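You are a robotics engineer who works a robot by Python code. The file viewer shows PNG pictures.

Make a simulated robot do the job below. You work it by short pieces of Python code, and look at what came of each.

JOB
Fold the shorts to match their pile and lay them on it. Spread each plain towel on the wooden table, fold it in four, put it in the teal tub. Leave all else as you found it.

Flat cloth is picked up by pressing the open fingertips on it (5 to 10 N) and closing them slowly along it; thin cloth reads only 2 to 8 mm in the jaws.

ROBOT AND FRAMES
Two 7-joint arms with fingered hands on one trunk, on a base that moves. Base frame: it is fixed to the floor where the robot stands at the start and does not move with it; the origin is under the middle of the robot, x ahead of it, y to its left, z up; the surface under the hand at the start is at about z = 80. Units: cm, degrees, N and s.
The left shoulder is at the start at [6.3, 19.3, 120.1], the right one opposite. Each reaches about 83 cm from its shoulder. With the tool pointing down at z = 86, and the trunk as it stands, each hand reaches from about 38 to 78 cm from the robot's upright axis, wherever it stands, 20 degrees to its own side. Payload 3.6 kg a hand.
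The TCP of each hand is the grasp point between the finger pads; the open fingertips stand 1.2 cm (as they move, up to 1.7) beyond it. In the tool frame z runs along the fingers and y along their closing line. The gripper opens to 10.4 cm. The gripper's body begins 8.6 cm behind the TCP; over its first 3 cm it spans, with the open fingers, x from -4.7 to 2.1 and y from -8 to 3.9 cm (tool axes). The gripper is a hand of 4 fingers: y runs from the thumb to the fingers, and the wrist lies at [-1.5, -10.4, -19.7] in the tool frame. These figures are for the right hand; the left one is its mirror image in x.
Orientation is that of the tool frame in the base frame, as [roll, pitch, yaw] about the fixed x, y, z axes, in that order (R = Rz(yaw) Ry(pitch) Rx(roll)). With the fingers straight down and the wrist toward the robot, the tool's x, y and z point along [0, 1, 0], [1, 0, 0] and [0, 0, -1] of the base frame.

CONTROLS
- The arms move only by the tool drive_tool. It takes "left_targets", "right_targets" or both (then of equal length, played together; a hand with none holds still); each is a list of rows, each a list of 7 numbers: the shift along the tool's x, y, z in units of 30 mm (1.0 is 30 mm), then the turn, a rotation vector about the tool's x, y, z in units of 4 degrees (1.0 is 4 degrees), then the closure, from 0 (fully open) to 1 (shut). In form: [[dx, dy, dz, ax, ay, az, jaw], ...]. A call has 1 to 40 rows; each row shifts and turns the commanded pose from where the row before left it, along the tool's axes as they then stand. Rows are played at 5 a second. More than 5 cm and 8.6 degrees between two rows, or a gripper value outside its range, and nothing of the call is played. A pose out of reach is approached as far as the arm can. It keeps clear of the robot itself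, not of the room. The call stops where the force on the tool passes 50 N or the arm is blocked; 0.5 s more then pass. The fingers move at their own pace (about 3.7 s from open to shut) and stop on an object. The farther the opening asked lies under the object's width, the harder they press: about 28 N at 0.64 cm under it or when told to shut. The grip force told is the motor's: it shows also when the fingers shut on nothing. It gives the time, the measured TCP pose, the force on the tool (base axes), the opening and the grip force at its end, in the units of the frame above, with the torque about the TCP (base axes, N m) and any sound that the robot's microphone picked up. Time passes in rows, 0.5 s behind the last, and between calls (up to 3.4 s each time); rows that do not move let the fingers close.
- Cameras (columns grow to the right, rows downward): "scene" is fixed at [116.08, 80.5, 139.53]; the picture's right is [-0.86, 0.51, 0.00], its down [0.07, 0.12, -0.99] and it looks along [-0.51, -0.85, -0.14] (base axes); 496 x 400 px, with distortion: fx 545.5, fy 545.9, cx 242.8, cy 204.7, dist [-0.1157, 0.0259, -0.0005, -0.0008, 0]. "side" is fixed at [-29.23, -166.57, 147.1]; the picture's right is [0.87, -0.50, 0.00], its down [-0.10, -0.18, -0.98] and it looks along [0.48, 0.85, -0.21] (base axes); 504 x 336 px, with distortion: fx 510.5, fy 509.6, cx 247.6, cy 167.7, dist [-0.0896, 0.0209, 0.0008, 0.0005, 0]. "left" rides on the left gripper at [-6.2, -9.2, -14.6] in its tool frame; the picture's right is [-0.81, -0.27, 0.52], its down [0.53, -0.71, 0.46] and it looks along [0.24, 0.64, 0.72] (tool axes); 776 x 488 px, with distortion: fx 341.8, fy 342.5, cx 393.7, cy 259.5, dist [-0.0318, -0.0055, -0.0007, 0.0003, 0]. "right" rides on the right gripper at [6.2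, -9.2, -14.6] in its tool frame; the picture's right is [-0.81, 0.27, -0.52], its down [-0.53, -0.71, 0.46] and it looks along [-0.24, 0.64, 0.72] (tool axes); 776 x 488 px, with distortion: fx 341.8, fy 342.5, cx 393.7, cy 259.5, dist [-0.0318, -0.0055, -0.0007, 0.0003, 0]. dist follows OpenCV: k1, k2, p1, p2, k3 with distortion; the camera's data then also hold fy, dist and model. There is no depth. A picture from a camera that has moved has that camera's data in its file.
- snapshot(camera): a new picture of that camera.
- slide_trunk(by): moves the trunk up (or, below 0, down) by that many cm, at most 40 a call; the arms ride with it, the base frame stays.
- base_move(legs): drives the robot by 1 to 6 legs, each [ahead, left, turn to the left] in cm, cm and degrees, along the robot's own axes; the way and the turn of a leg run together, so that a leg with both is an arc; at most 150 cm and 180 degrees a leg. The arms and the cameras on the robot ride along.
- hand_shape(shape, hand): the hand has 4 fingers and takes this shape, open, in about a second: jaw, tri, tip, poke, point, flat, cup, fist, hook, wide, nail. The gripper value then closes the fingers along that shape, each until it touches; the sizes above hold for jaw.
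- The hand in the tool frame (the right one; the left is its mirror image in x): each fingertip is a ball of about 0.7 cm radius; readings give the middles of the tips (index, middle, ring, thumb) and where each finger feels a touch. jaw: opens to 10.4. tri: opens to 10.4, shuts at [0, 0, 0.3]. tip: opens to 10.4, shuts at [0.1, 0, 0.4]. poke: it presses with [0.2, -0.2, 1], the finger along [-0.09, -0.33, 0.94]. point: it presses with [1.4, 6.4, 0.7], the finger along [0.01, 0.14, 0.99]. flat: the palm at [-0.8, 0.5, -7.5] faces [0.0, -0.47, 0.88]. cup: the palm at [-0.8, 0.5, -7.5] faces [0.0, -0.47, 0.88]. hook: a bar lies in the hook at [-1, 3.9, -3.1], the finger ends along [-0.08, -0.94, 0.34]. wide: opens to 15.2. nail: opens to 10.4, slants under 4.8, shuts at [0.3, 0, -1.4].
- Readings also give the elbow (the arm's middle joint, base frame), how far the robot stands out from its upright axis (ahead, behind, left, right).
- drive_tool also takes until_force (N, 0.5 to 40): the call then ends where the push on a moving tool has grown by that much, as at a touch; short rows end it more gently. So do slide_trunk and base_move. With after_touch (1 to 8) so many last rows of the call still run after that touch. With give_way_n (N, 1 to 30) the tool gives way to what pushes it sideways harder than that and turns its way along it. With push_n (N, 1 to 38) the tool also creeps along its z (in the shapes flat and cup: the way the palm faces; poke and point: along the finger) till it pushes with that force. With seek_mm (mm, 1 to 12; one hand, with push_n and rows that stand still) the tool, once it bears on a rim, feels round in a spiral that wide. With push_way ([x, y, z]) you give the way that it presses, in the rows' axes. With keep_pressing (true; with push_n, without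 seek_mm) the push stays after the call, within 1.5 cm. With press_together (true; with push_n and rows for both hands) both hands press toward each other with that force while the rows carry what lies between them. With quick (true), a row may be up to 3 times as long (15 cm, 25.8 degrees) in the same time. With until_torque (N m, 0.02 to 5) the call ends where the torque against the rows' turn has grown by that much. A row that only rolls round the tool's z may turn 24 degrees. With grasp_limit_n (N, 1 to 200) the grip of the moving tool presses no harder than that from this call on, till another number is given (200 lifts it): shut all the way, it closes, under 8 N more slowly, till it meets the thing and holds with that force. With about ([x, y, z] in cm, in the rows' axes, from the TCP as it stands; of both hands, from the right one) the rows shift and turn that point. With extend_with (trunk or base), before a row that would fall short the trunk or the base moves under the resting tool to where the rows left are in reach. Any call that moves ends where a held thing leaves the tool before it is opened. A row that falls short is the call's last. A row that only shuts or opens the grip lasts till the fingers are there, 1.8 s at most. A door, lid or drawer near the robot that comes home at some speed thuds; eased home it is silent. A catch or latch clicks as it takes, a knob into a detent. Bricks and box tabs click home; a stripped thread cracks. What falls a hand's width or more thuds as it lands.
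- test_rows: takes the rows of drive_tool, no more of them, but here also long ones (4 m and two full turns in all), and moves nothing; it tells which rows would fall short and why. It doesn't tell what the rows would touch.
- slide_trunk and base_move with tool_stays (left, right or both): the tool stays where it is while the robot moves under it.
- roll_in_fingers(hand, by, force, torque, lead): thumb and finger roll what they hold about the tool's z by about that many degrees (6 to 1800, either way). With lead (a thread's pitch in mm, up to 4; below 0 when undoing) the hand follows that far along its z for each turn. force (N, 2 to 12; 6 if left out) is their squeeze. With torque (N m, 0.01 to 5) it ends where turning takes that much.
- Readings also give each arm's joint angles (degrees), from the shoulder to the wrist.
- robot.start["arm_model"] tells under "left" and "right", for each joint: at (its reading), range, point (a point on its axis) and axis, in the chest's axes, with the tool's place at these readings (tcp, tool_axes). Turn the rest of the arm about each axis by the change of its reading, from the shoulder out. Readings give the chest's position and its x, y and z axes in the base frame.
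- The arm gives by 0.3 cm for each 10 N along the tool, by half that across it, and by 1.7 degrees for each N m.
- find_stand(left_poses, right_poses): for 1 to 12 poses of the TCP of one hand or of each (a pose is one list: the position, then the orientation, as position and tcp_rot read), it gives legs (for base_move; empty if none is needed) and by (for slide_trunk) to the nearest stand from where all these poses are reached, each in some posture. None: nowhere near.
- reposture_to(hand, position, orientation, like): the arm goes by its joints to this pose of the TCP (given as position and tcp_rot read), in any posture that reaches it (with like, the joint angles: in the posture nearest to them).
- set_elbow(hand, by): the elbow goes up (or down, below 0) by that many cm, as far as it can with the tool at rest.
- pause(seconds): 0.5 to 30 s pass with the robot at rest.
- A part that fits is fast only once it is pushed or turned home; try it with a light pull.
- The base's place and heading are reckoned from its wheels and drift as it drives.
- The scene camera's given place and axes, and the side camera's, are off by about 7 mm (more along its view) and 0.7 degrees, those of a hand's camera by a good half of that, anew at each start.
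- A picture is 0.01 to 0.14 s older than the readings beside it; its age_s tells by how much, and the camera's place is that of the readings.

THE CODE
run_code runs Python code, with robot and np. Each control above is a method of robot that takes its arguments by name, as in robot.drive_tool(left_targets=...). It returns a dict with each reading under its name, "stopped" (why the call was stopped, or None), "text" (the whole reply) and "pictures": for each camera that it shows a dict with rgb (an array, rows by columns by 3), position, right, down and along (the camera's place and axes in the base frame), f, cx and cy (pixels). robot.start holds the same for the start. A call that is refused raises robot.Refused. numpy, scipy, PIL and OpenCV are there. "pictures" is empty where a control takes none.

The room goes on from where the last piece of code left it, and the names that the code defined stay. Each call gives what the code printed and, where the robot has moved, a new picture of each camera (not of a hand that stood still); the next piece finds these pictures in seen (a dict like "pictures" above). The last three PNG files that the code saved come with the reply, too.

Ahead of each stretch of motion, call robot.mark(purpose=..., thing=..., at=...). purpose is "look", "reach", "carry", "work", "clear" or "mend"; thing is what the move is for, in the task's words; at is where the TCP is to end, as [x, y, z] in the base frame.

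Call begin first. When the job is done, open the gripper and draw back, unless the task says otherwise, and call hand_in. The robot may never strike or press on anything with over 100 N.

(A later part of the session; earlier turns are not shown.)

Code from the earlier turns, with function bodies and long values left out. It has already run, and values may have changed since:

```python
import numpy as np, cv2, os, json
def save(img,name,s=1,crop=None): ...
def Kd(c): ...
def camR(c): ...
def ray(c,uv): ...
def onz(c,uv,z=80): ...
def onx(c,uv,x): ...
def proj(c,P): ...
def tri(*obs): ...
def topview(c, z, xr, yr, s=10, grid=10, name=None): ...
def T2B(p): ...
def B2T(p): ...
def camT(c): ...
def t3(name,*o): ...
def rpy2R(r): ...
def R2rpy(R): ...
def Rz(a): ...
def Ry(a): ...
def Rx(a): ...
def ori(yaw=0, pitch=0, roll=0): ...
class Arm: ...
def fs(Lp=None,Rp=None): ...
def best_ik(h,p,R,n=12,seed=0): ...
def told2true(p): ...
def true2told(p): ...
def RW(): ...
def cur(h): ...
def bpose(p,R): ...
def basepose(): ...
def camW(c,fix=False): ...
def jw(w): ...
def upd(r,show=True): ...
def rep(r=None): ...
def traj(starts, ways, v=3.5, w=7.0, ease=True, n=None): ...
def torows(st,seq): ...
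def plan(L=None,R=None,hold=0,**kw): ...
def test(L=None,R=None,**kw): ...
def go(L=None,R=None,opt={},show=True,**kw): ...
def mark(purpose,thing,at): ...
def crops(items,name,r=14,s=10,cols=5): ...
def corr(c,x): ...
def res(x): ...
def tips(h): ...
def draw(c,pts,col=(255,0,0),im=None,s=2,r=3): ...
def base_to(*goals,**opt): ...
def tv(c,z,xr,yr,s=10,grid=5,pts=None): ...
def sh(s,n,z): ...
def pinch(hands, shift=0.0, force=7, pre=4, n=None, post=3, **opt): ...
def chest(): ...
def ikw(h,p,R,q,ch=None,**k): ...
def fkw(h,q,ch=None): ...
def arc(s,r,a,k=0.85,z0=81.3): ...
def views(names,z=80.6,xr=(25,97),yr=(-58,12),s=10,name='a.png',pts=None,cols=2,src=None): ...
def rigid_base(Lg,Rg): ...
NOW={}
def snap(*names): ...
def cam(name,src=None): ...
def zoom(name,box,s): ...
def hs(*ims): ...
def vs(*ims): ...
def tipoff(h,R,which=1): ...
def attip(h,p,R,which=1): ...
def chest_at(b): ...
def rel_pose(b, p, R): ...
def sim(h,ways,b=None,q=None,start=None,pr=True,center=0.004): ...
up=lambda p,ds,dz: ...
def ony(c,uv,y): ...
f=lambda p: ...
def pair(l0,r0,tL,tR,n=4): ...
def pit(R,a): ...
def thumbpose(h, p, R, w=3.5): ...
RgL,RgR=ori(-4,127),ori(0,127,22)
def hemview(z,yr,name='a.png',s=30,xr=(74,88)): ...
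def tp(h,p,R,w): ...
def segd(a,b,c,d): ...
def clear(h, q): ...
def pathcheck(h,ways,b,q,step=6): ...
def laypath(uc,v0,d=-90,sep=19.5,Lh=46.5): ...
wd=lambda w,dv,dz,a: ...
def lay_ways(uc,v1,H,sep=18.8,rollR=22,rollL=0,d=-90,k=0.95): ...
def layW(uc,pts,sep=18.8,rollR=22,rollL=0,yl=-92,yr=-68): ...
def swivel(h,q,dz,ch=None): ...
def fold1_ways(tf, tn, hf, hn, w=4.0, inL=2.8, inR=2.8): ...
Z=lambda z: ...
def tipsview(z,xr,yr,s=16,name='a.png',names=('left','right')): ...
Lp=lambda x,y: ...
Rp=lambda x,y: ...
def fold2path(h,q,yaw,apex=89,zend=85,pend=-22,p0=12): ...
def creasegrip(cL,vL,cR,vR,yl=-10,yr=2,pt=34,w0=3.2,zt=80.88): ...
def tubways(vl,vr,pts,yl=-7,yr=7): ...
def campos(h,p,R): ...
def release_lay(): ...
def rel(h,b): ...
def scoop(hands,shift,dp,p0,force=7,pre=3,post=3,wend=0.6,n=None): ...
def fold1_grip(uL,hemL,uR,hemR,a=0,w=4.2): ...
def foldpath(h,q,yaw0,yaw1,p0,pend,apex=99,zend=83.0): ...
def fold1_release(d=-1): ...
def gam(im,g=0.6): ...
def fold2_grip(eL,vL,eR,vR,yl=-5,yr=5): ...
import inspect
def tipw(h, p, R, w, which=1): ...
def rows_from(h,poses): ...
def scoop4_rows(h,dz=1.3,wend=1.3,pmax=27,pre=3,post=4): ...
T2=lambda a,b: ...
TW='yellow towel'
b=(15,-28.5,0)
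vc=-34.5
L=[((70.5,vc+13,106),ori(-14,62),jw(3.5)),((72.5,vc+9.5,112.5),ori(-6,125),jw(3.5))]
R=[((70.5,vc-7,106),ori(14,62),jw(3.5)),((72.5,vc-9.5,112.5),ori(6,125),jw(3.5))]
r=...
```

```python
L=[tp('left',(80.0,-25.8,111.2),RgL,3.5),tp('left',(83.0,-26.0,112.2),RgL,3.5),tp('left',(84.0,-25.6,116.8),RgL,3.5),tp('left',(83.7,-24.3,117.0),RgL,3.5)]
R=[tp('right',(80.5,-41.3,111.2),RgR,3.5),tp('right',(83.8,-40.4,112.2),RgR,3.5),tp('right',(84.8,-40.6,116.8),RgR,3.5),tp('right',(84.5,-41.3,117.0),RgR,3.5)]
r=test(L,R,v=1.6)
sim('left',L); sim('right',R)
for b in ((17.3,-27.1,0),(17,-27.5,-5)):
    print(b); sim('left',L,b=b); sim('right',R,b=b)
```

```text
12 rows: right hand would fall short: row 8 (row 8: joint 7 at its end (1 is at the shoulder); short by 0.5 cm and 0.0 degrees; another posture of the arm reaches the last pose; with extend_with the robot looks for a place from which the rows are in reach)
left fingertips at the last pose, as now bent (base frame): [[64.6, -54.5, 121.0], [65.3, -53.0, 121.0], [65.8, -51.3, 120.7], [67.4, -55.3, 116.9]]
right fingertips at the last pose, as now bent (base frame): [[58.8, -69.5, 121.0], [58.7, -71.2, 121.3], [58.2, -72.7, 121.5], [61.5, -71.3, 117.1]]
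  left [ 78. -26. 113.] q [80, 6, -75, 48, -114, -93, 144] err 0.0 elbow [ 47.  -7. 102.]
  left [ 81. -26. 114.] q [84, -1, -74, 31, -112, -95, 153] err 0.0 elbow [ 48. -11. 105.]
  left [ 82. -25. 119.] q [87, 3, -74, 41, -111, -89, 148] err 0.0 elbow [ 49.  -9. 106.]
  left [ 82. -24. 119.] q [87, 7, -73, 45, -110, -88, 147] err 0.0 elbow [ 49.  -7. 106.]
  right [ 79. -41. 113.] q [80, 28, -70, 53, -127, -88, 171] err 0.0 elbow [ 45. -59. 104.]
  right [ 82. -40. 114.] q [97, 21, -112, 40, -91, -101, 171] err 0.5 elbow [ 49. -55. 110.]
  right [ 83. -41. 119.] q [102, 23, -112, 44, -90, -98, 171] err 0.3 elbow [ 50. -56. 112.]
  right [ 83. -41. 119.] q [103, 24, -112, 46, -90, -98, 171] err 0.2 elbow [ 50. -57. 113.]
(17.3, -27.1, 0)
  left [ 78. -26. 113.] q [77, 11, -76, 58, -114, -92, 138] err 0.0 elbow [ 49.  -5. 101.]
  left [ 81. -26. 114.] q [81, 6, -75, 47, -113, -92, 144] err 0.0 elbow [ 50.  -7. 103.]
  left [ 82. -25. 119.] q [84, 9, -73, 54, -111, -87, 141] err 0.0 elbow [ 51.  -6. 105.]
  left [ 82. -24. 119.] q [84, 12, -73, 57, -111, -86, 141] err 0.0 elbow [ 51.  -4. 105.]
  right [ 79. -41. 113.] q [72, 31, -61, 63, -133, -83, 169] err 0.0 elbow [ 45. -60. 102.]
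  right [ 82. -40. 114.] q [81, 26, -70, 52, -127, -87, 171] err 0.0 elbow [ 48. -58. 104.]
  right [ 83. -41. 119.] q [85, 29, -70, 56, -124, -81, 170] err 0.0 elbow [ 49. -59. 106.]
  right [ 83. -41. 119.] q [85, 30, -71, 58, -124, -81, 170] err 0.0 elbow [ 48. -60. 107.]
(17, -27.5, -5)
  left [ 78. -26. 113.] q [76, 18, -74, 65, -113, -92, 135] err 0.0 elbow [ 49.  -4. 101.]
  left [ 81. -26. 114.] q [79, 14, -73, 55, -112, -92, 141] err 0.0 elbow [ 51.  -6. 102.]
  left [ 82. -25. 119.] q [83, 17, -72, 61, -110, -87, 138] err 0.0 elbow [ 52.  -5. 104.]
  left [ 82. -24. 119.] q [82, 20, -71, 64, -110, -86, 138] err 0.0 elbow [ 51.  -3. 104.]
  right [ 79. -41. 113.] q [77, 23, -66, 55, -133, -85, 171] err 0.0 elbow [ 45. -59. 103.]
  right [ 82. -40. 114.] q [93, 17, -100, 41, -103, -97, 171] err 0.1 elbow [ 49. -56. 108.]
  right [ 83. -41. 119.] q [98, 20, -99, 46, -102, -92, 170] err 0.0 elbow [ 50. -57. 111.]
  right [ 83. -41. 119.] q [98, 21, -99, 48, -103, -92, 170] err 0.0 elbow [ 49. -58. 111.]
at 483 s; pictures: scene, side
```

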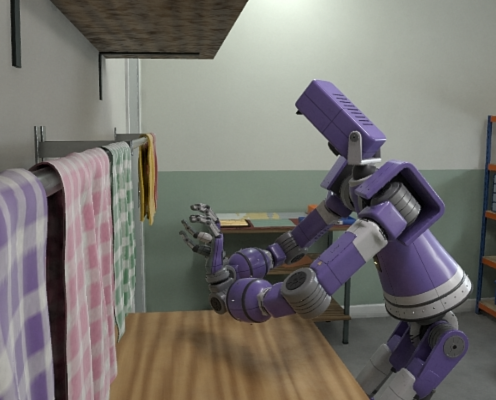

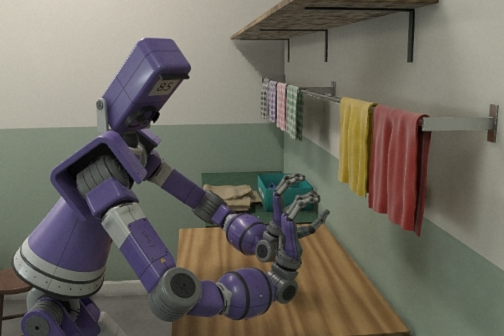

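```python
for y,ro in ((0,14),(0,10),(-4,14),(4,14),(-6,18)):
    Rg=ori(y,127,ro); print(y,ro)
    R=[tp('right',(80.5,-41.3,111.2),Rg,3.5),tp('right',(83.8,-40.4,112.2),Rg,3.5),tp('right',(84.8,-40.6,116.8),Rg,3.5),tp('right',(84.5,-41.3,117.0),Rg,3.5),tp('right',(84.0,-41.3,117.0),Rg,0)]
    sim('right',R)
```

```text
0 14
  right [ 79. -41. 113.] q [73, 24, -58, 55, -131, -84, 165] err 0.0 elbow [ 44. -57. 101.]
  right [ 82. -40. 114.] q [80, 17, -60, 41, -131, -87, 171] err 0.0 elbow [ 47. -53. 103.]
  right [ 83. -41. 119.] q [83, 20, -60, 47, -129, -81, 169] err 0.0 elbow [ 47. -55. 105.]
  right [ 83. -41. 119.] q [83, 22, -61, 49, -128, -80, 168] err 0.0 elbow [ 47. -56. 105.]
  right [ 83. -41. 117.] q [83, 19, -62, 42, -128, -84, 171] err 0.0 elbow [ 47. -54. 105.]
0 10
  right [ 79. -41. 113.] q [72, 23, -57, 56, -130, -84, 161] err 0.0 elbow [ 44. -56. 101.]
  right [ 82. -40. 114.] q [78, 16, -58, 42, -130, -87, 167] err 0.0 elbow [ 46. -53. 103.]
  right [ 83. -41. 119.] q [82, 19, -58, 48, -127, -81, 164] err 0.0 elbow [ 47. -54. 104.]
  right [ 83. -41. 119.] q [81, 21, -59, 50, -126, -80, 164] err 0.0 elbow [ 47. -55. 104.]
  right [ 83. -41. 117.] q [82, 18, -60, 44, -127, -83, 167] err 0.0 elbow [ 47. -54. 105.]
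-4 14
  right [ 79. -41. 113.] q [72, 24, -57, 57, -131, -83, 160] err 0.0 elbow [ 44. -57. 101.]
  right [ 82. -40. 114.] q [78, 17, -59, 43, -131, -85, 165] err 0.0 elbow [ 46. -53. 103.]
  right [ 83. -41. 119.] q [82, 20, -59, 49, -128, -79, 163] err 0.0 elbow [ 47. -55. 105.]
  right [ 83. -41. 119.] q [82, 22, -59, 51, -127, -79, 163] err 0.0 elbow [ 47. -56. 105.]
  right [ 83. -41. 117.] q [82, 20, -61, 45, -128, -82, 165] err 0.0 elbow [ 47. -54. 105.]
4 14
  right [ 79. -41. 113.] q [74, 24, -59, 53, -132, -86, 170] err 0.0 elbow [ 44. -57. 102.]
  right [ 82. -41. 114.] q [91, 19, -94, 38, -101, -98, 171] err 0.1 elbow [ 49. -54. 107.]
  right [ 83. -41. 119.] q [95, 22, -94, 44, -101, -93, 169] err 0.0 elbow [ 49. -56. 110.]
  right [ 83. -41. 119.] q [95, 24, -93, 46, -101, -93, 169] err 0.0 elbow [ 49. -56. 110.]
  right [ 83. -41. 117.] q [97, 21, -102, 41, -93, -97, 171] err 0.2 elbow [ 49. -55. 110.]
-6 18
  right [ 79. -41. 113.] q [73, 25, -58, 58, -132, -82, 161] err 0.0 elbow [ 44. -58. 101.]
  right [ 82. -40. 114.] q [79, 19, -60, 44, -132, -85, 166] err 0.0 elbow [ 46. -54. 103.]
  right [ 83. -40. 119.] q [82, 22, -60, 50, -129, -79, 165] err 0.0 elbow [ 47. -56. 105.]
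  right [ 83. -41. 119.] q [82, 23, -61, 51, -128, -78, 165] err 0.0 elbow [ 47. -56. 105.]
  right [ 83. -41. 117.] q [83, 21, -62, 45, -129, -82, 167] err 0.0 elbow [ 47. -55. 105.]
at 483 s; pictures: none, as the robot has not moved
```

```python
Rg2=ori(-2,127,14)
L=[tp('left',(80.0,-25.8,111.2),RgL,3.5),tp('left',(82.9,-26.0,112.3),RgL,3.5)]
R=[tp('right',(80.5,-41.0,111.2),Rg2,3.5),tp('right',(83.7,-40.4,112.3),Rg2,3.5)]
r=test(L,R,v=1.8)
if 'every row' in r['text']:
    mark('reach',TW,(83,-24.3,117))
    r=go(L,R,v=1.8)
    snap(); print(tips('left').round(1),tips('right').round(1)); hemview(113.9,(-50,-16),s=30,xr=(76,90))
    save(np.vstack([gam(NOW['left']['rgb'],0.7),gam(NOW['right']['rgb'],0.7)]),'b.png',s=1.3)
```

```text
8 rows: every row is in reach
left fingertips at the last pose, as now bent (base frame): [[63.1, -55.7, 116.3], [63.9, -54.2, 116.3], [64.4, -52.6, 116.0], [66.0, -56.5, 112.2]]
right fingertips at the last pose, as now bent (base frame): [[58.6, -68.3, 116.3], [58.2, -70.0, 116.5], [57.5, -71.4, 116.6], [61.1, -70.2, 112.4]]
8 rows
left [ 81.1 -25.9 114. ] z [ 0.8  -0.05  0.6 ] y [-0.59  0.04  0.8 ] F [-0.2  0.1 -0.1] w 3.47 g 0.0 q [84, 0, -74, 34, -113, -94, 152]
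right [ 82.  -40.5 114.2] z [0.78 0.21 0.58] y [-0.6   0.02  0.8 ] F [0.3 0.3 1.4] w 3.5 g 0.0 q [78, 18, -58, 43, -132, -85, 168]
t 485.2 base [ 14.8 -27.1  -0.1] chest [6.95, -32.55, 120.87] [0.8306, -0.3565, -0.4279] out [70.0, 26.0, 26.0, 34.0]
[[ 80.  -26.5 116.3]
 [ 80.  -24.7 116.3]
 [ 79.8 -23.  116.1]
 [ 82.9 -25.9 112.3]] [[ 80.7 -39.8 116.4]
 [ 81.1 -41.4 116.5]
 [ 81.  -43.  116.7]
 [ 83.8 -40.4 112.4]]
at 485 s; pictures: scene, right, left, side, a.png, b.png
```

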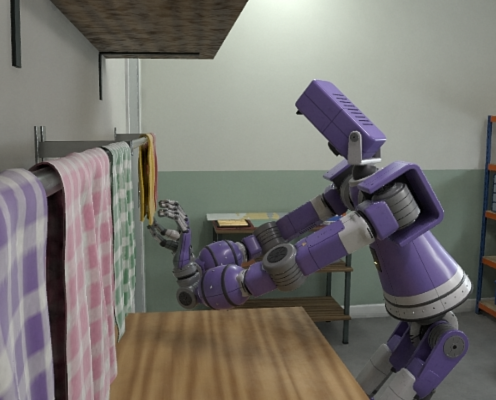

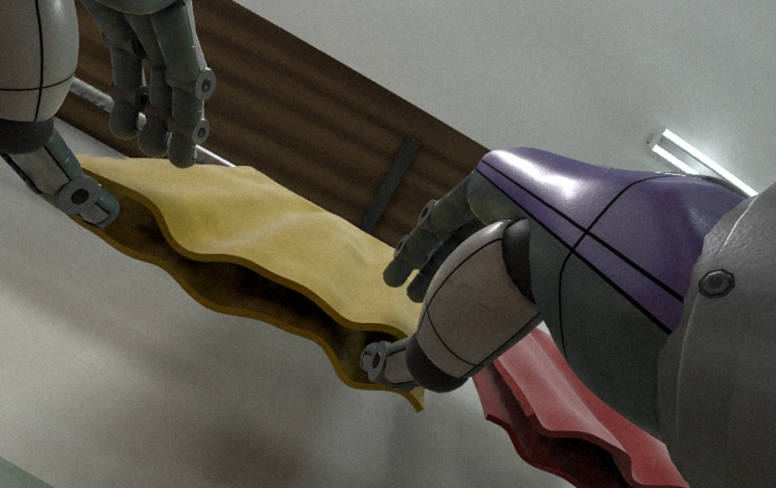

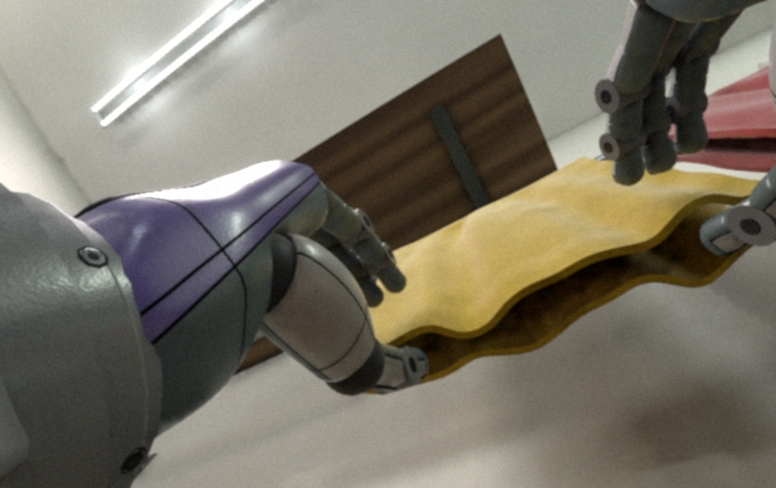

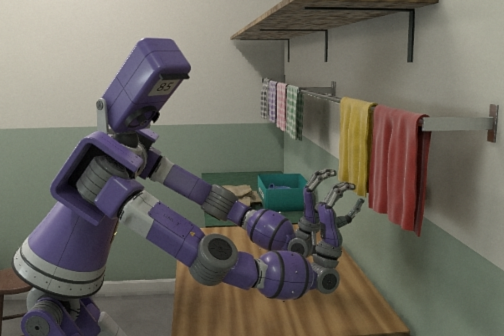

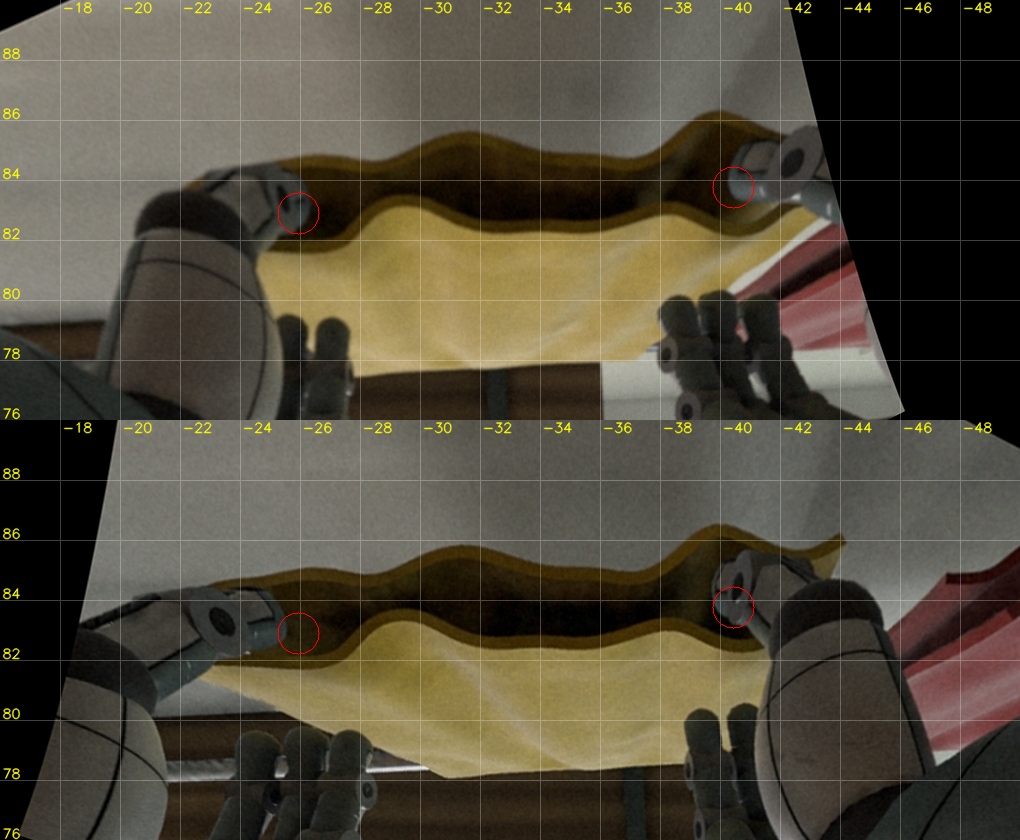

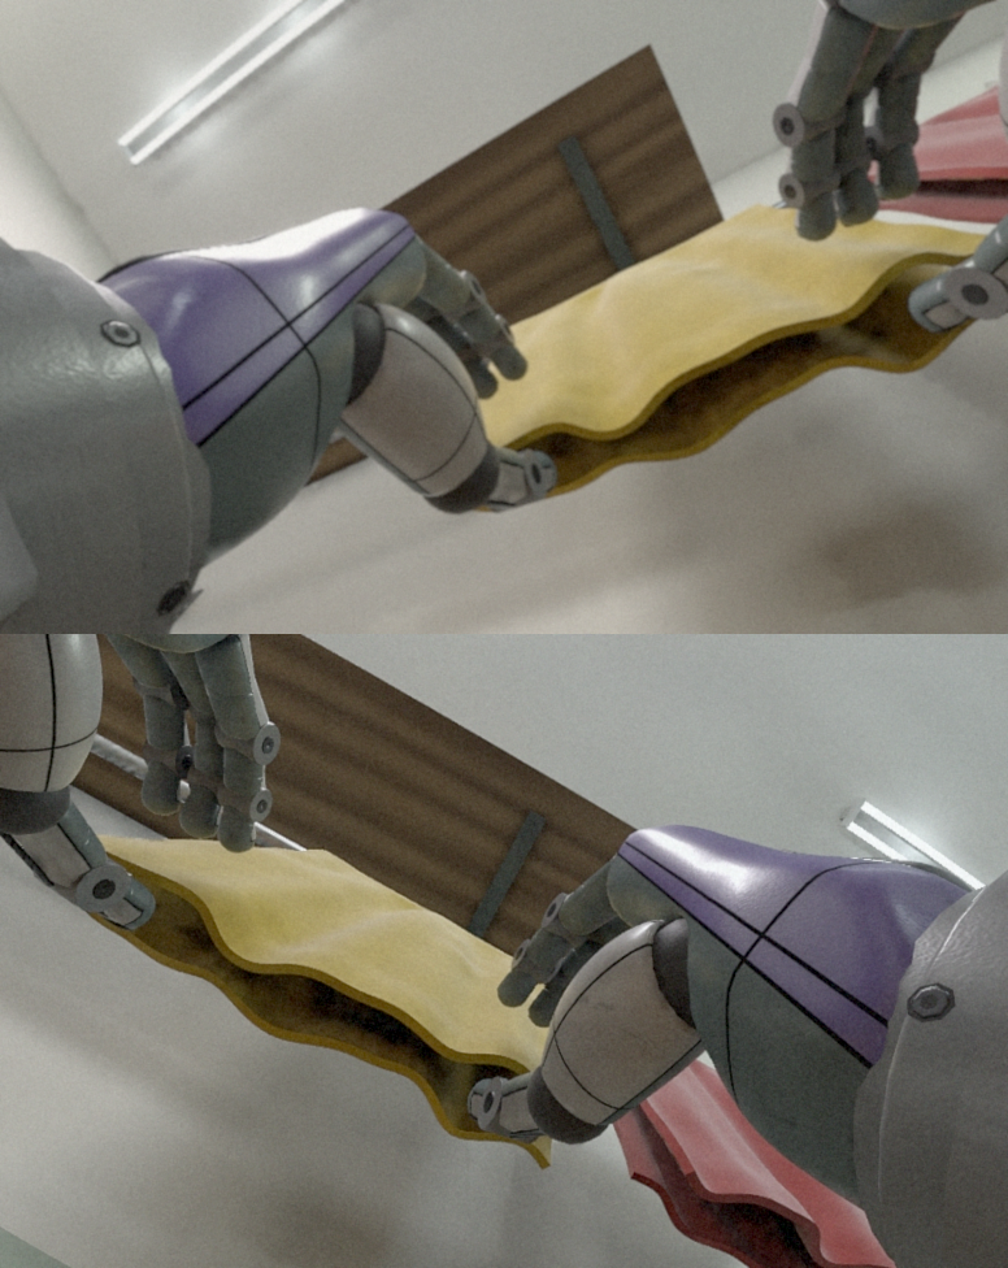

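```python
L=[tp('left',(83.2,-25.9,114.0),RgL,3.5),tp('left',(84.0,-25.4,116.5),RgL,3.5),tp('left',(83.9,-24.3,116.8),RgL,3.5)]
R=[tp('right',(84.0,-40.4,114.0),Rg2,3.5),tp('right',(84.8,-40.6,116.5),Rg2,3.5),tp('right',(84.7,-41.3,116.8),Rg2,3.5)]
r=test(L,R,v=1.1)
if 'every row' in r['text']:
    r=go(L,R,v=1.1)
    snap(); a1=gam(NOW['left']['rgb'],0.7); a2=gam(NOW['right']['rgb'],0.7)
    save(np.vstack([a1,a2]),'b.png',s=1.3)
```

```text
7 rows: every row is in reach
left fingertips at the last pose, as now bent (base frame): [[64.8, -54.6, 120.9], [65.5, -53.1, 120.9], [66.0, -51.4, 120.6], [67.6, -55.4, 116.8]]
right fingertips at the last pose, as now bent (base frame): [[59.2, -69.5, 120.8], [58.8, -71.1, 120.9], [58.0, -72.6, 121.0], [61.7, -71.3, 116.8]]
7 rows
left [ 82.3 -24.1 118.6] z [ 0.8  -0.05  0.6 ] y [-0.6   0.04  0.8 ] F [ 0.   0.2 -0.3] w 3.47 g 0.1 q [86, 6, -73, 43, -111, -88, 148]
right [ 83.  -41.3 118.6] z [0.78 0.21 0.58] y [-0.6   0.02  0.8 ] F [0.3 0.2 1.2] w 3.5 g 0.1 q [81, 21, -57, 49, -130, -79, 167]
t 487.1 base [ 14.8 -27.1  -0.1] chest [6.96, -32.55, 120.87] [0.8306, -0.3565, -0.4279] out [71.0, 26.0, 27.0, 36.0]
at 488 s; pictures: scene, right, left, side, b.png
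```

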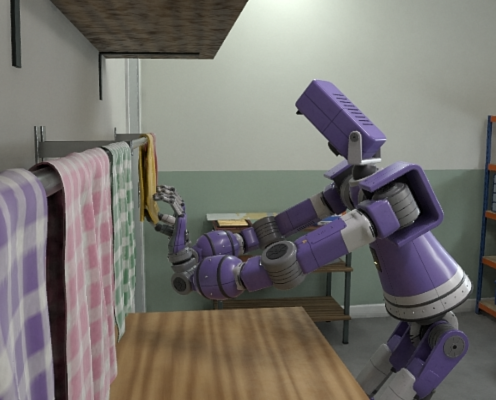

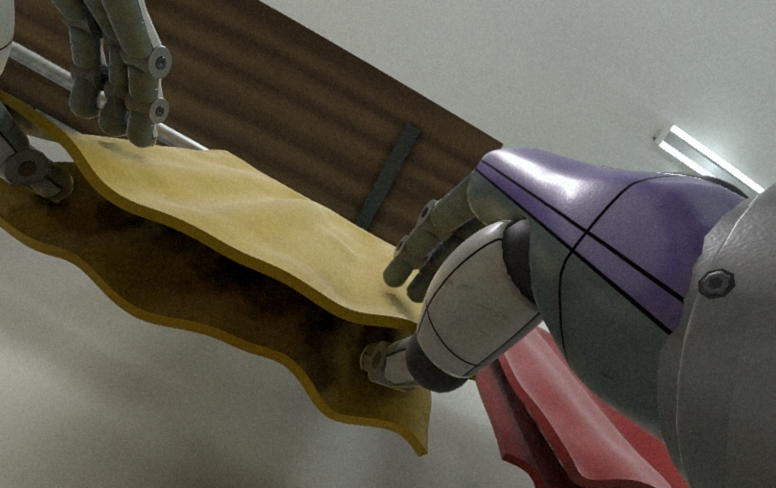

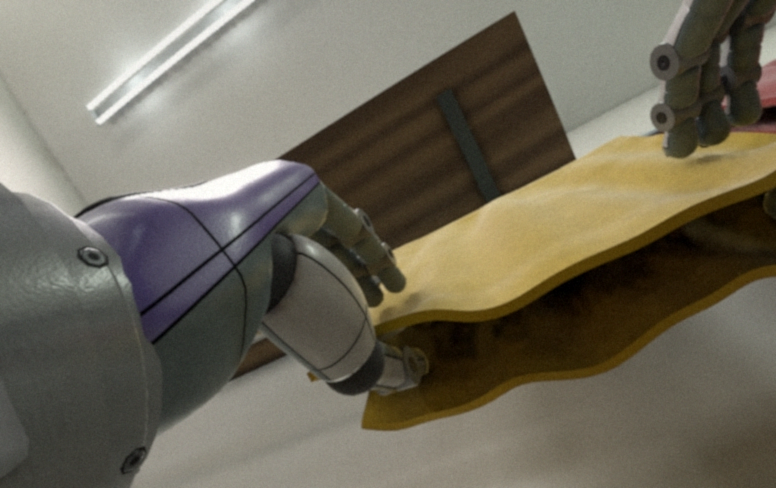

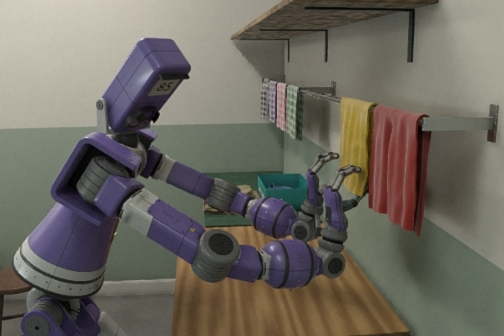

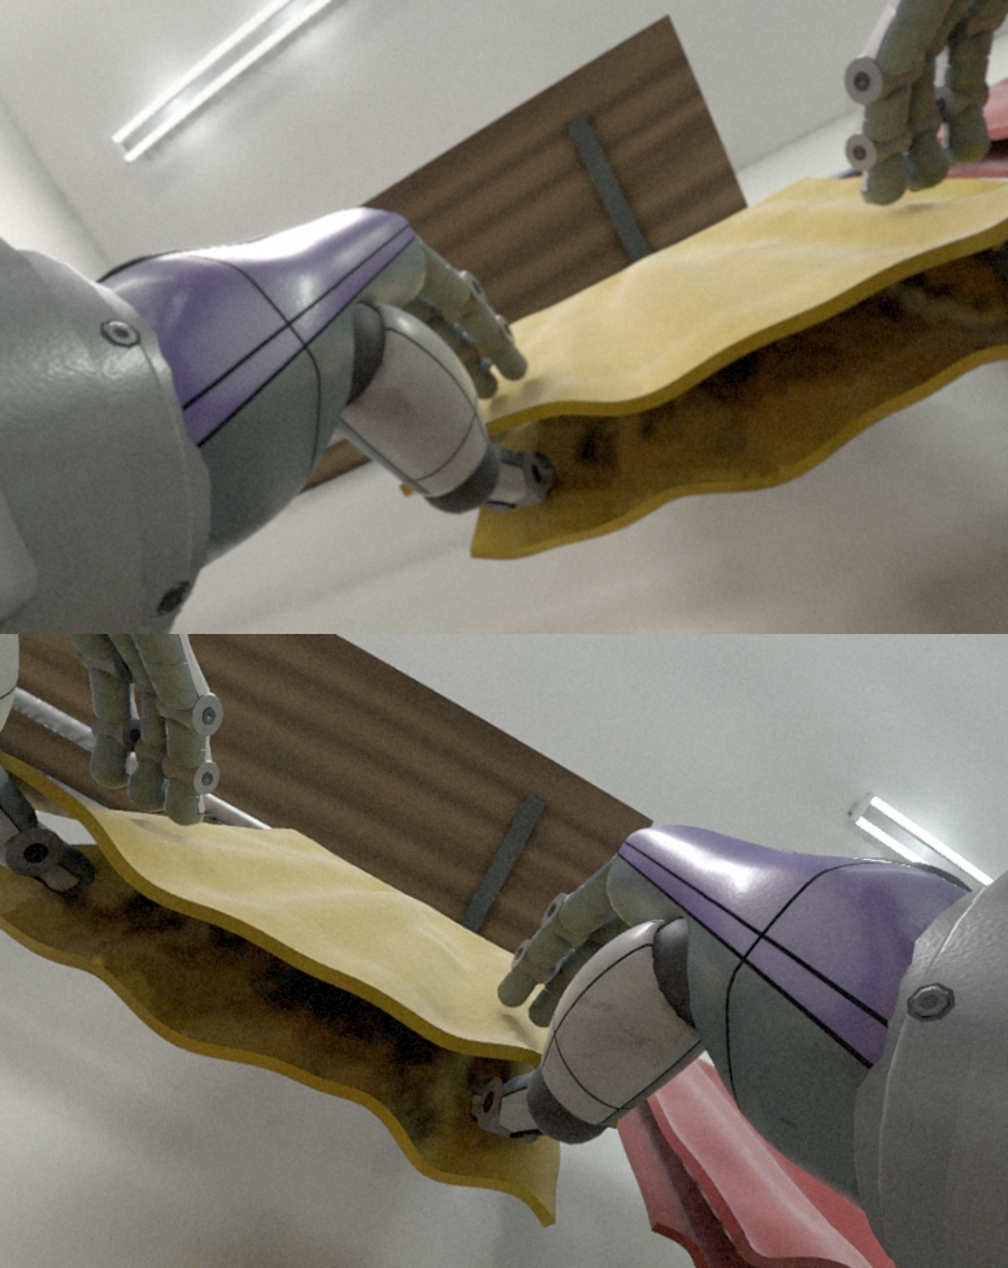

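```python
L=[tp('left',(83.3,-24.3,116.9),RgL,0)]; R=[tp('right',(84.0,-41.3,116.9),Rg2,0)]
r=test(L,R,n=7,ease=False,hold=3)
if 'every row' in r['text']:
    r=go(L,R,n=7,ease=False,hold=3)
    snap(); save(np.vstack([gam(NOW['left']['rgb'],0.7),gam(NOW['right']['rgb'],0.7)]),'b.png',s=1.3)
```

```text
10 rows: every row is in reach
left fingertips at the last pose, as now bent (base frame): [[65.1, -54.9, 119.6], [65.9, -53.4, 119.6], [66.4, -51.7, 119.4], [68.0, -55.7, 115.6]]
right fingertips at the last pose, as now bent (base frame): [[59.4, -69.7, 119.5], [59.1, -71.3, 119.7], [58.3, -72.8, 119.8], [61.9, -71.5, 115.6]]
10 rows
left [ 82.7 -24.3 117.3] z [ 0.8  -0.06  0.6 ] y [-0.6   0.05  0.8 ] F [-0.1  0.2  0.1] w 0.0 g 28.0 q [86, 3, -73, 36, -112, -90, 152]
right [ 83.3 -41.4 117.4] z [0.78 0.22 0.58] y [-0.6   0.03  0.8 ] F [ 0.1 -0.2  1.3] w 0.44 g 27.8 q [82, 19, -58, 44, -131, -82, 169]
t 490.2 base [ 14.8 -27.1  -0.1] chest [6.95, -32.54, 120.87] [0.8306, -0.3565, -0.4278] out [70.0, 26.0, 26.0, 34.0]
at 491 s; pictures: scene, right, left, side, b.png
```

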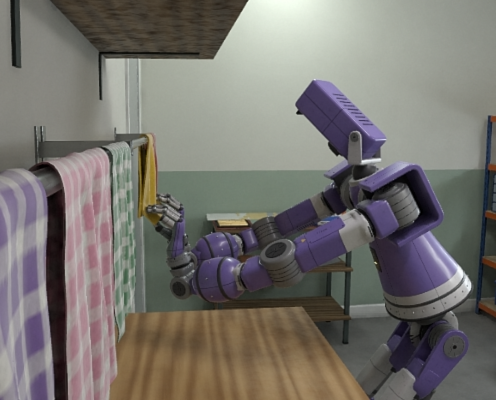

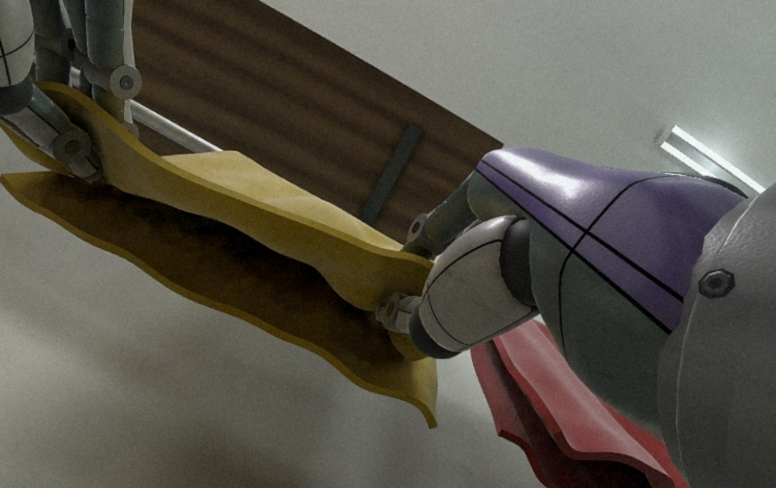

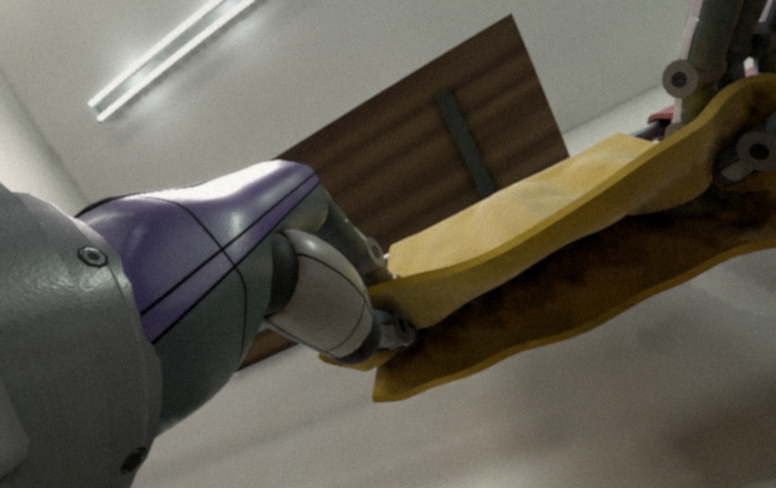

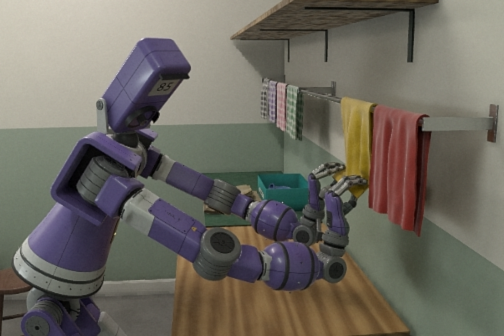

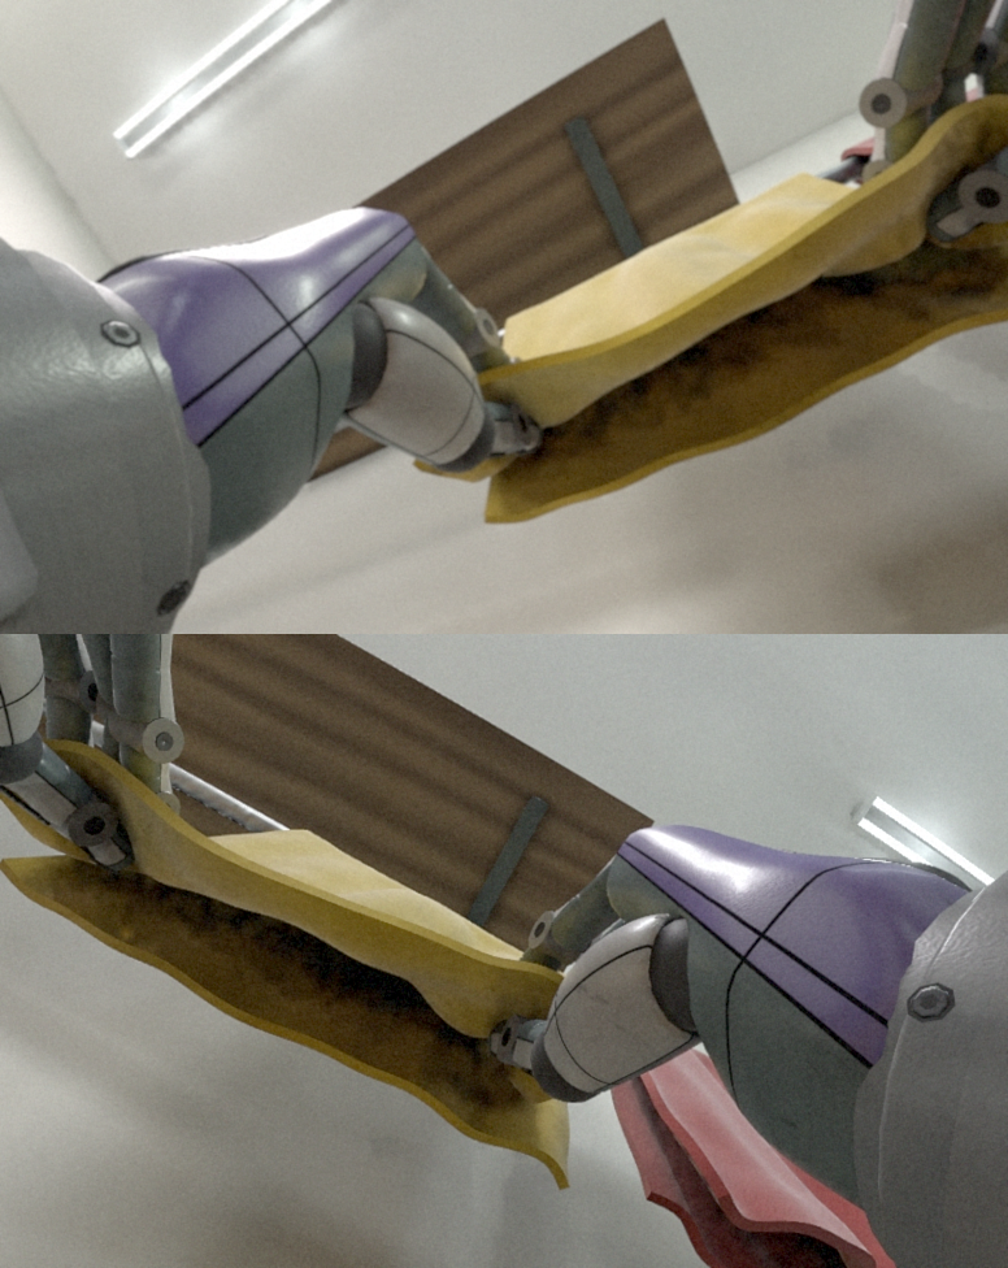

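```python
vc=-32.8
L=[((77.5,vc+8.6,120),ori(-4,115)),((71.8,vc+8.7,133),ori(-4,85))]
R=[((77.7,vc-8.6,120),ori(-1,115,18)),((71.8,vc-8.7,133),ori(0,85,22))]
r=test(L,R,v=2.2)
if 'every row' in r['text']:
    mark('carry',TW,(63.5,20,83))
    r=go(L,R,v=2.2)
    if not r['stopped']:
        u,v,hd=basepose()
        r=base_to((u-32,v,0))
    snap(); save(np.vstack([gam(NOW['left']['rgb'],0.7),gam(NOW['right']['rgb'],0.7)]),'b.png',s=1.0)
```

```text
11 rows: every row is in reach
left fingertips at the last pose, as now bent (base frame): [[56.6, -51.2, 133.2], [57.4, -49.6, 133.1], [57.8, -47.9, 133.0], [56.7, -50.5, 132.3]]
right fingertips at the last pose, as now bent (base frame): [[50.1, -65.7, 134.0], [49.8, -67.7, 133.5], [49.6, -69.1, 133.2], [49.6, -66.2, 133.0]]
11 rows
left [ 71.8 -24.1 133. ] z [ 0.99 -0.07 -0.08] y [ 0.08 -0.01  1.  ] F [ 0.1  0.3 -0.1] w 0.0 g 27.7 q [90, 26, -54, 124, -33, -70, 64]
right [ 71.7 -41.5 133. ] z [ 0.92  0.37 -0.08] y [0.08 0.   1.  ] F [0.5 0.1 0.9] w 0.17 g 28.1 q [86, 59, -47, 126, -27, -36, 97]
t 493.5 base [ 14.8 -27.1  -0.1] chest [6.95, -32.55, 120.9] [0.8307, -0.3565, -0.4276] out [59.0, 26.0, 38.0, 52.0]
left [ 39.2 -23.9 133. ] z [ 0.99 -0.07 -0.08] y [ 0.08 -0.01  1.  ] F [ 0.1  0.1 -0.3] w 0.0 g 28.0 q [90, 26, -54, 124, -33, -70, 64]
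right [ 39.3 -41.4 133. ] z [ 0.92  0.38 -0.07] y [0.08 0.   1.  ] F [ 0.5 -0.3  0.9] w 0.17 g 28.1 q [86, 59, -46, 126, -27, -36, 97]
t 496.1 base [-17.9 -27.5   0.6] chest [-23.0, -19.81, 120.9] [0.8327, -0.3524, -0.4272] out [59.0, 26.0, 38.0, 52.0]
at 497 s; pictures: scene, right, left, side, b.png
```

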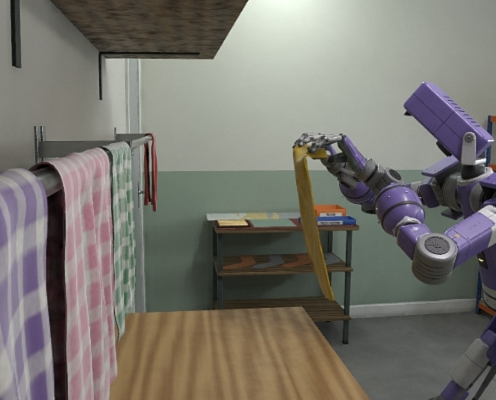

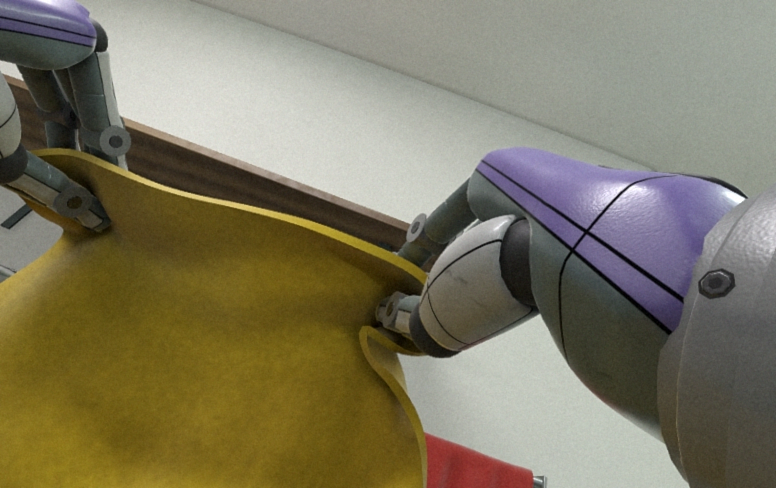

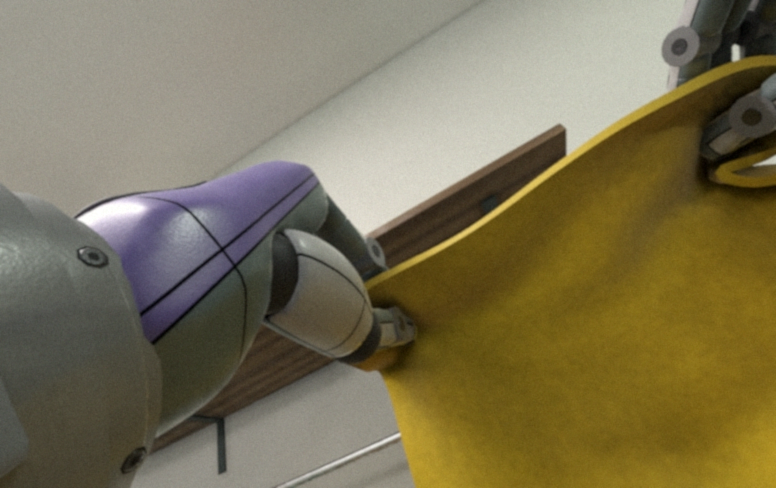

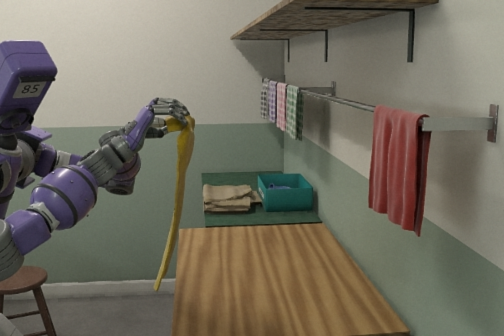

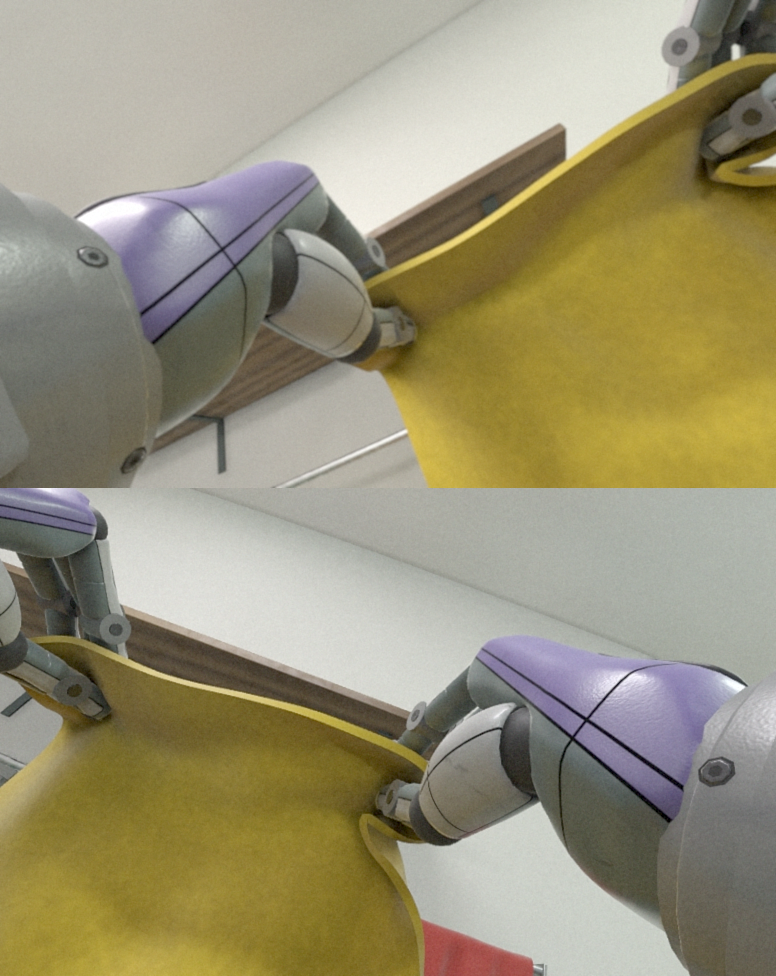

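```python
mark('carry',TW,(63.5,20,83))
r=base_to((8,22,-45))
W=layW(56,[(-27,126,36),(-24,123,36),(-6,102.5,34)],sep=17.4,yl=-88)
Lw,Rw=pair(cur('left'),cur('right'),W['left'][0],W['right'][0],3)
L=Lw+W['left'][1:]; R=Rw+W['right'][1:]
r=test(L,R,v=2.4)
snap()
print(T2 and '', tips('left').round(1))
```

```text
left [ 50.  -18.6 133. ] z [ 0.62 -0.78 -0.08] y [ 0.05 -0.07  1.  ] F [ 0.2  0.1 -0.5] w 0.0 g 28.3 q [90, 26, -54, 124, -33, -70, 64]
right [ 37.2 -30.4 133. ] z [ 0.9  -0.42 -0.07] y [ 0.06 -0.06  1.  ] F [0.6 0.1 0.9] w 0.14 g 27.9 q [86, 59, -46, 126, -27, -36, 97]
t 502.5 base [  9.1  20.8 -47. ] chest [18.1, 11.69, 120.9] [0.3026, -0.8518, -0.4276] out [59.0, 26.0, 38.0, 52.0]
24 rows: every row is in reach
left fingertips at the last pose, as now bent (base frame): [[56.2, -31.2, 102.3], [58.0, -31.7, 102.2], [59.7, -32.0, 102.5], [57.1, -30.7, 101.9]]
right fingertips at the last pose, as now bent (base frame): [[41.9, -25.1, 102.9], [40.0, -25.0, 102.3], [38.6, -24.9, 101.8], [41.2, -24.2, 102.6]]
 [[ 49.8 -19.4 133.3]
 [ 51.2 -18.3 133.1]
 [ 52.2 -16.9 133. ]
 [ 50.1 -18.9 132.5]]
at 503 s; pictures: scene, right, left, side
```

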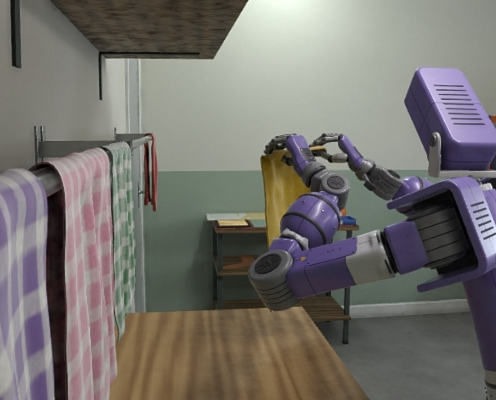

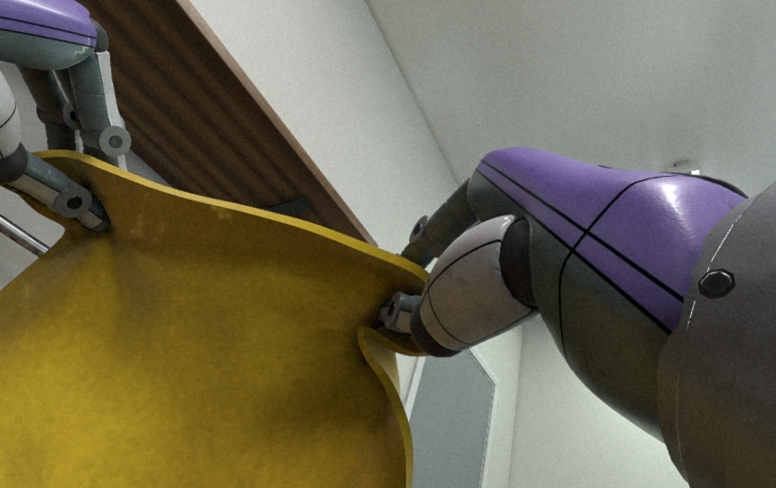

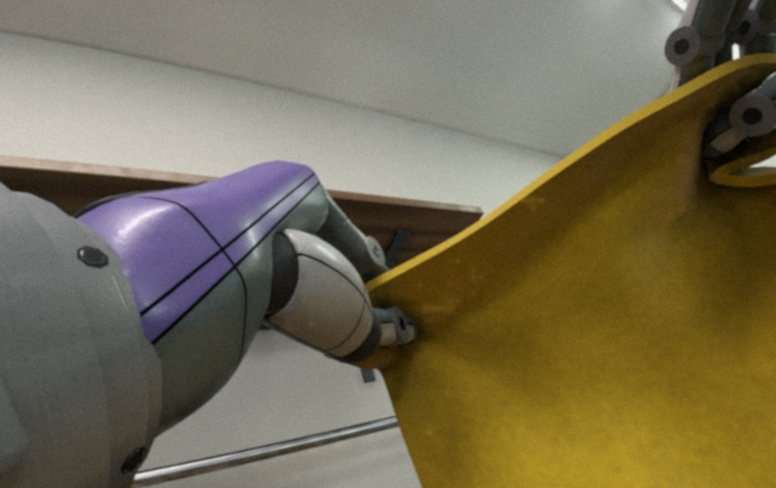

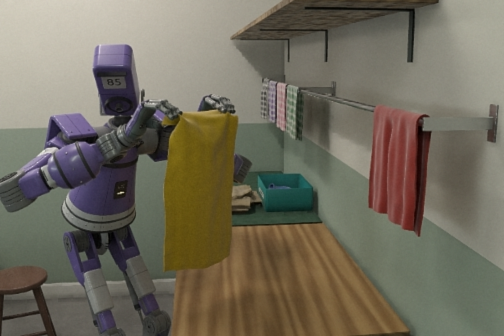

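```python
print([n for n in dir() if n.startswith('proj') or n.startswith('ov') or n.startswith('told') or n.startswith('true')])
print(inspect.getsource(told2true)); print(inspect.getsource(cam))
def overlay(name,box,s,pts):
    im=gam(zoom(name,box,s),0.7).copy()
    for p in pts:
        q=proj(cam(name),np.array(p)); q=np.array(q).reshape(-1)[:2]
        cv2.circle(im,(int((q[0]-box[0]+0.5)*s),int((q[1]-box[1]+0.5)*s)),4,(0,255,255),-1)
    return im
P=np.vstack([tips('left'),tips('right')])
save(np.hstack([overlay('side',(130,80,250,140),7,P),overlay('scene',(250,120,370,180),7,P)]),'a.png')
```

```text
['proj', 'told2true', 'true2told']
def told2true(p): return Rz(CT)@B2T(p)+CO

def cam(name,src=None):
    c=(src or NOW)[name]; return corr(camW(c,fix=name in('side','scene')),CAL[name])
at 503 s; pictures: a.png
```

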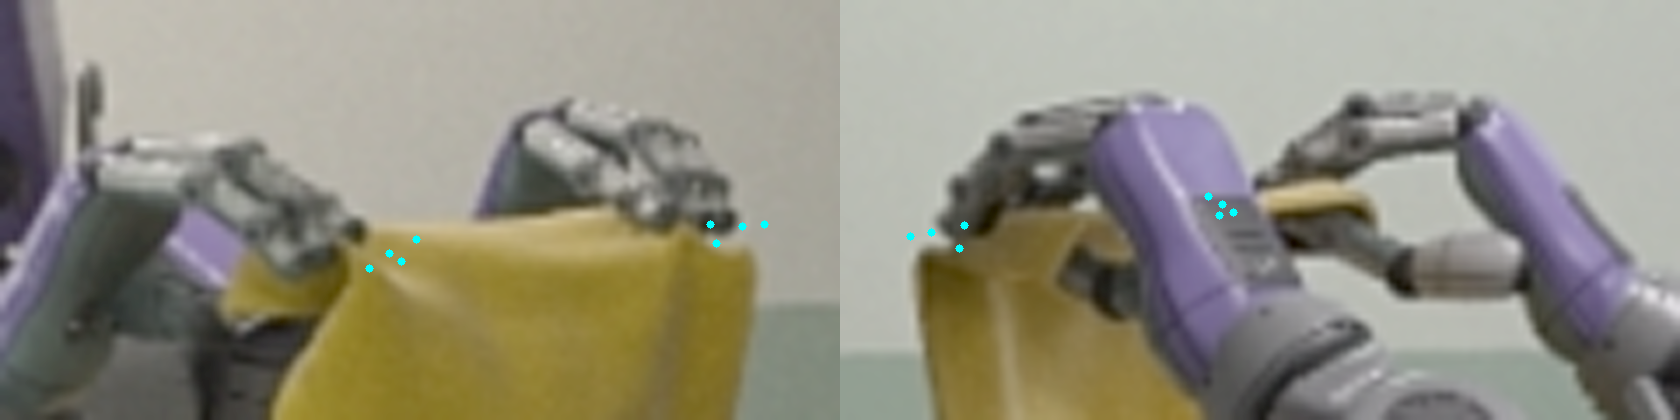

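```python
mark('work',TW,(63.2,17.5,82.7))
r=go(L,R,v=2.4)
if not r['stopped']:
    u,v,hd=basepose()
    r=base_to((u-1.2,v+11.5,hd))
snap()
views(('scene','side'),z=80.6,xr=(28,80),yr=(-36,36),s=9,name='a.png')
```

```text
24 rows
left [ 64.7  -6.  102.4] z [ 0.02 -0.56 -0.83] y [ 0.03 -0.83  0.56] F [ 0.2 -0.  -0.3] w 0.0 g 28.0 q [85, 72, -66, 103, 114, -19, -36]
right [ 47.3  -6.  102.4] z [ 0.54 -0.34 -0.77] y [ 0.31 -0.77  0.56] F [ 0.7 -0.   0.2] w 0.09 g 28.0 q [79, 4, -81, 121, -22, -115, 91]
t 508.4 base [  9.1  20.8 -47. ] chest [18.09, 11.69, 120.91] [0.3026, -0.8519, -0.4274] out [61.0, 26.0, 55.0, 26.0]
left [ 63.6   5.5 102.5] z [ 0.02 -0.56 -0.83] y [ 0.03 -0.83  0.56] F [ 0.3  0.1 -0.4] w 0.0 g 27.8 q [85, 72, -66, 103, 114, -20, -36]
right [ 46.2   5.6 102.5] z [ 0.54 -0.34 -0.77] y [ 0.31 -0.77  0.56] F [ 0.3 -0.3  0.1] w 0.09 g 27.6 q [79, 4, -81, 121, -22, -115, 91]
t 510.1 base [  8.1  32.6 -47.1] chest [21.74, 22.8, 120.91] [0.3015, -0.8525, -0.427] out [61.0, 26.0, 55.0, 26.0]
at 511 s; pictures: scene, right, left, side, a.png
```

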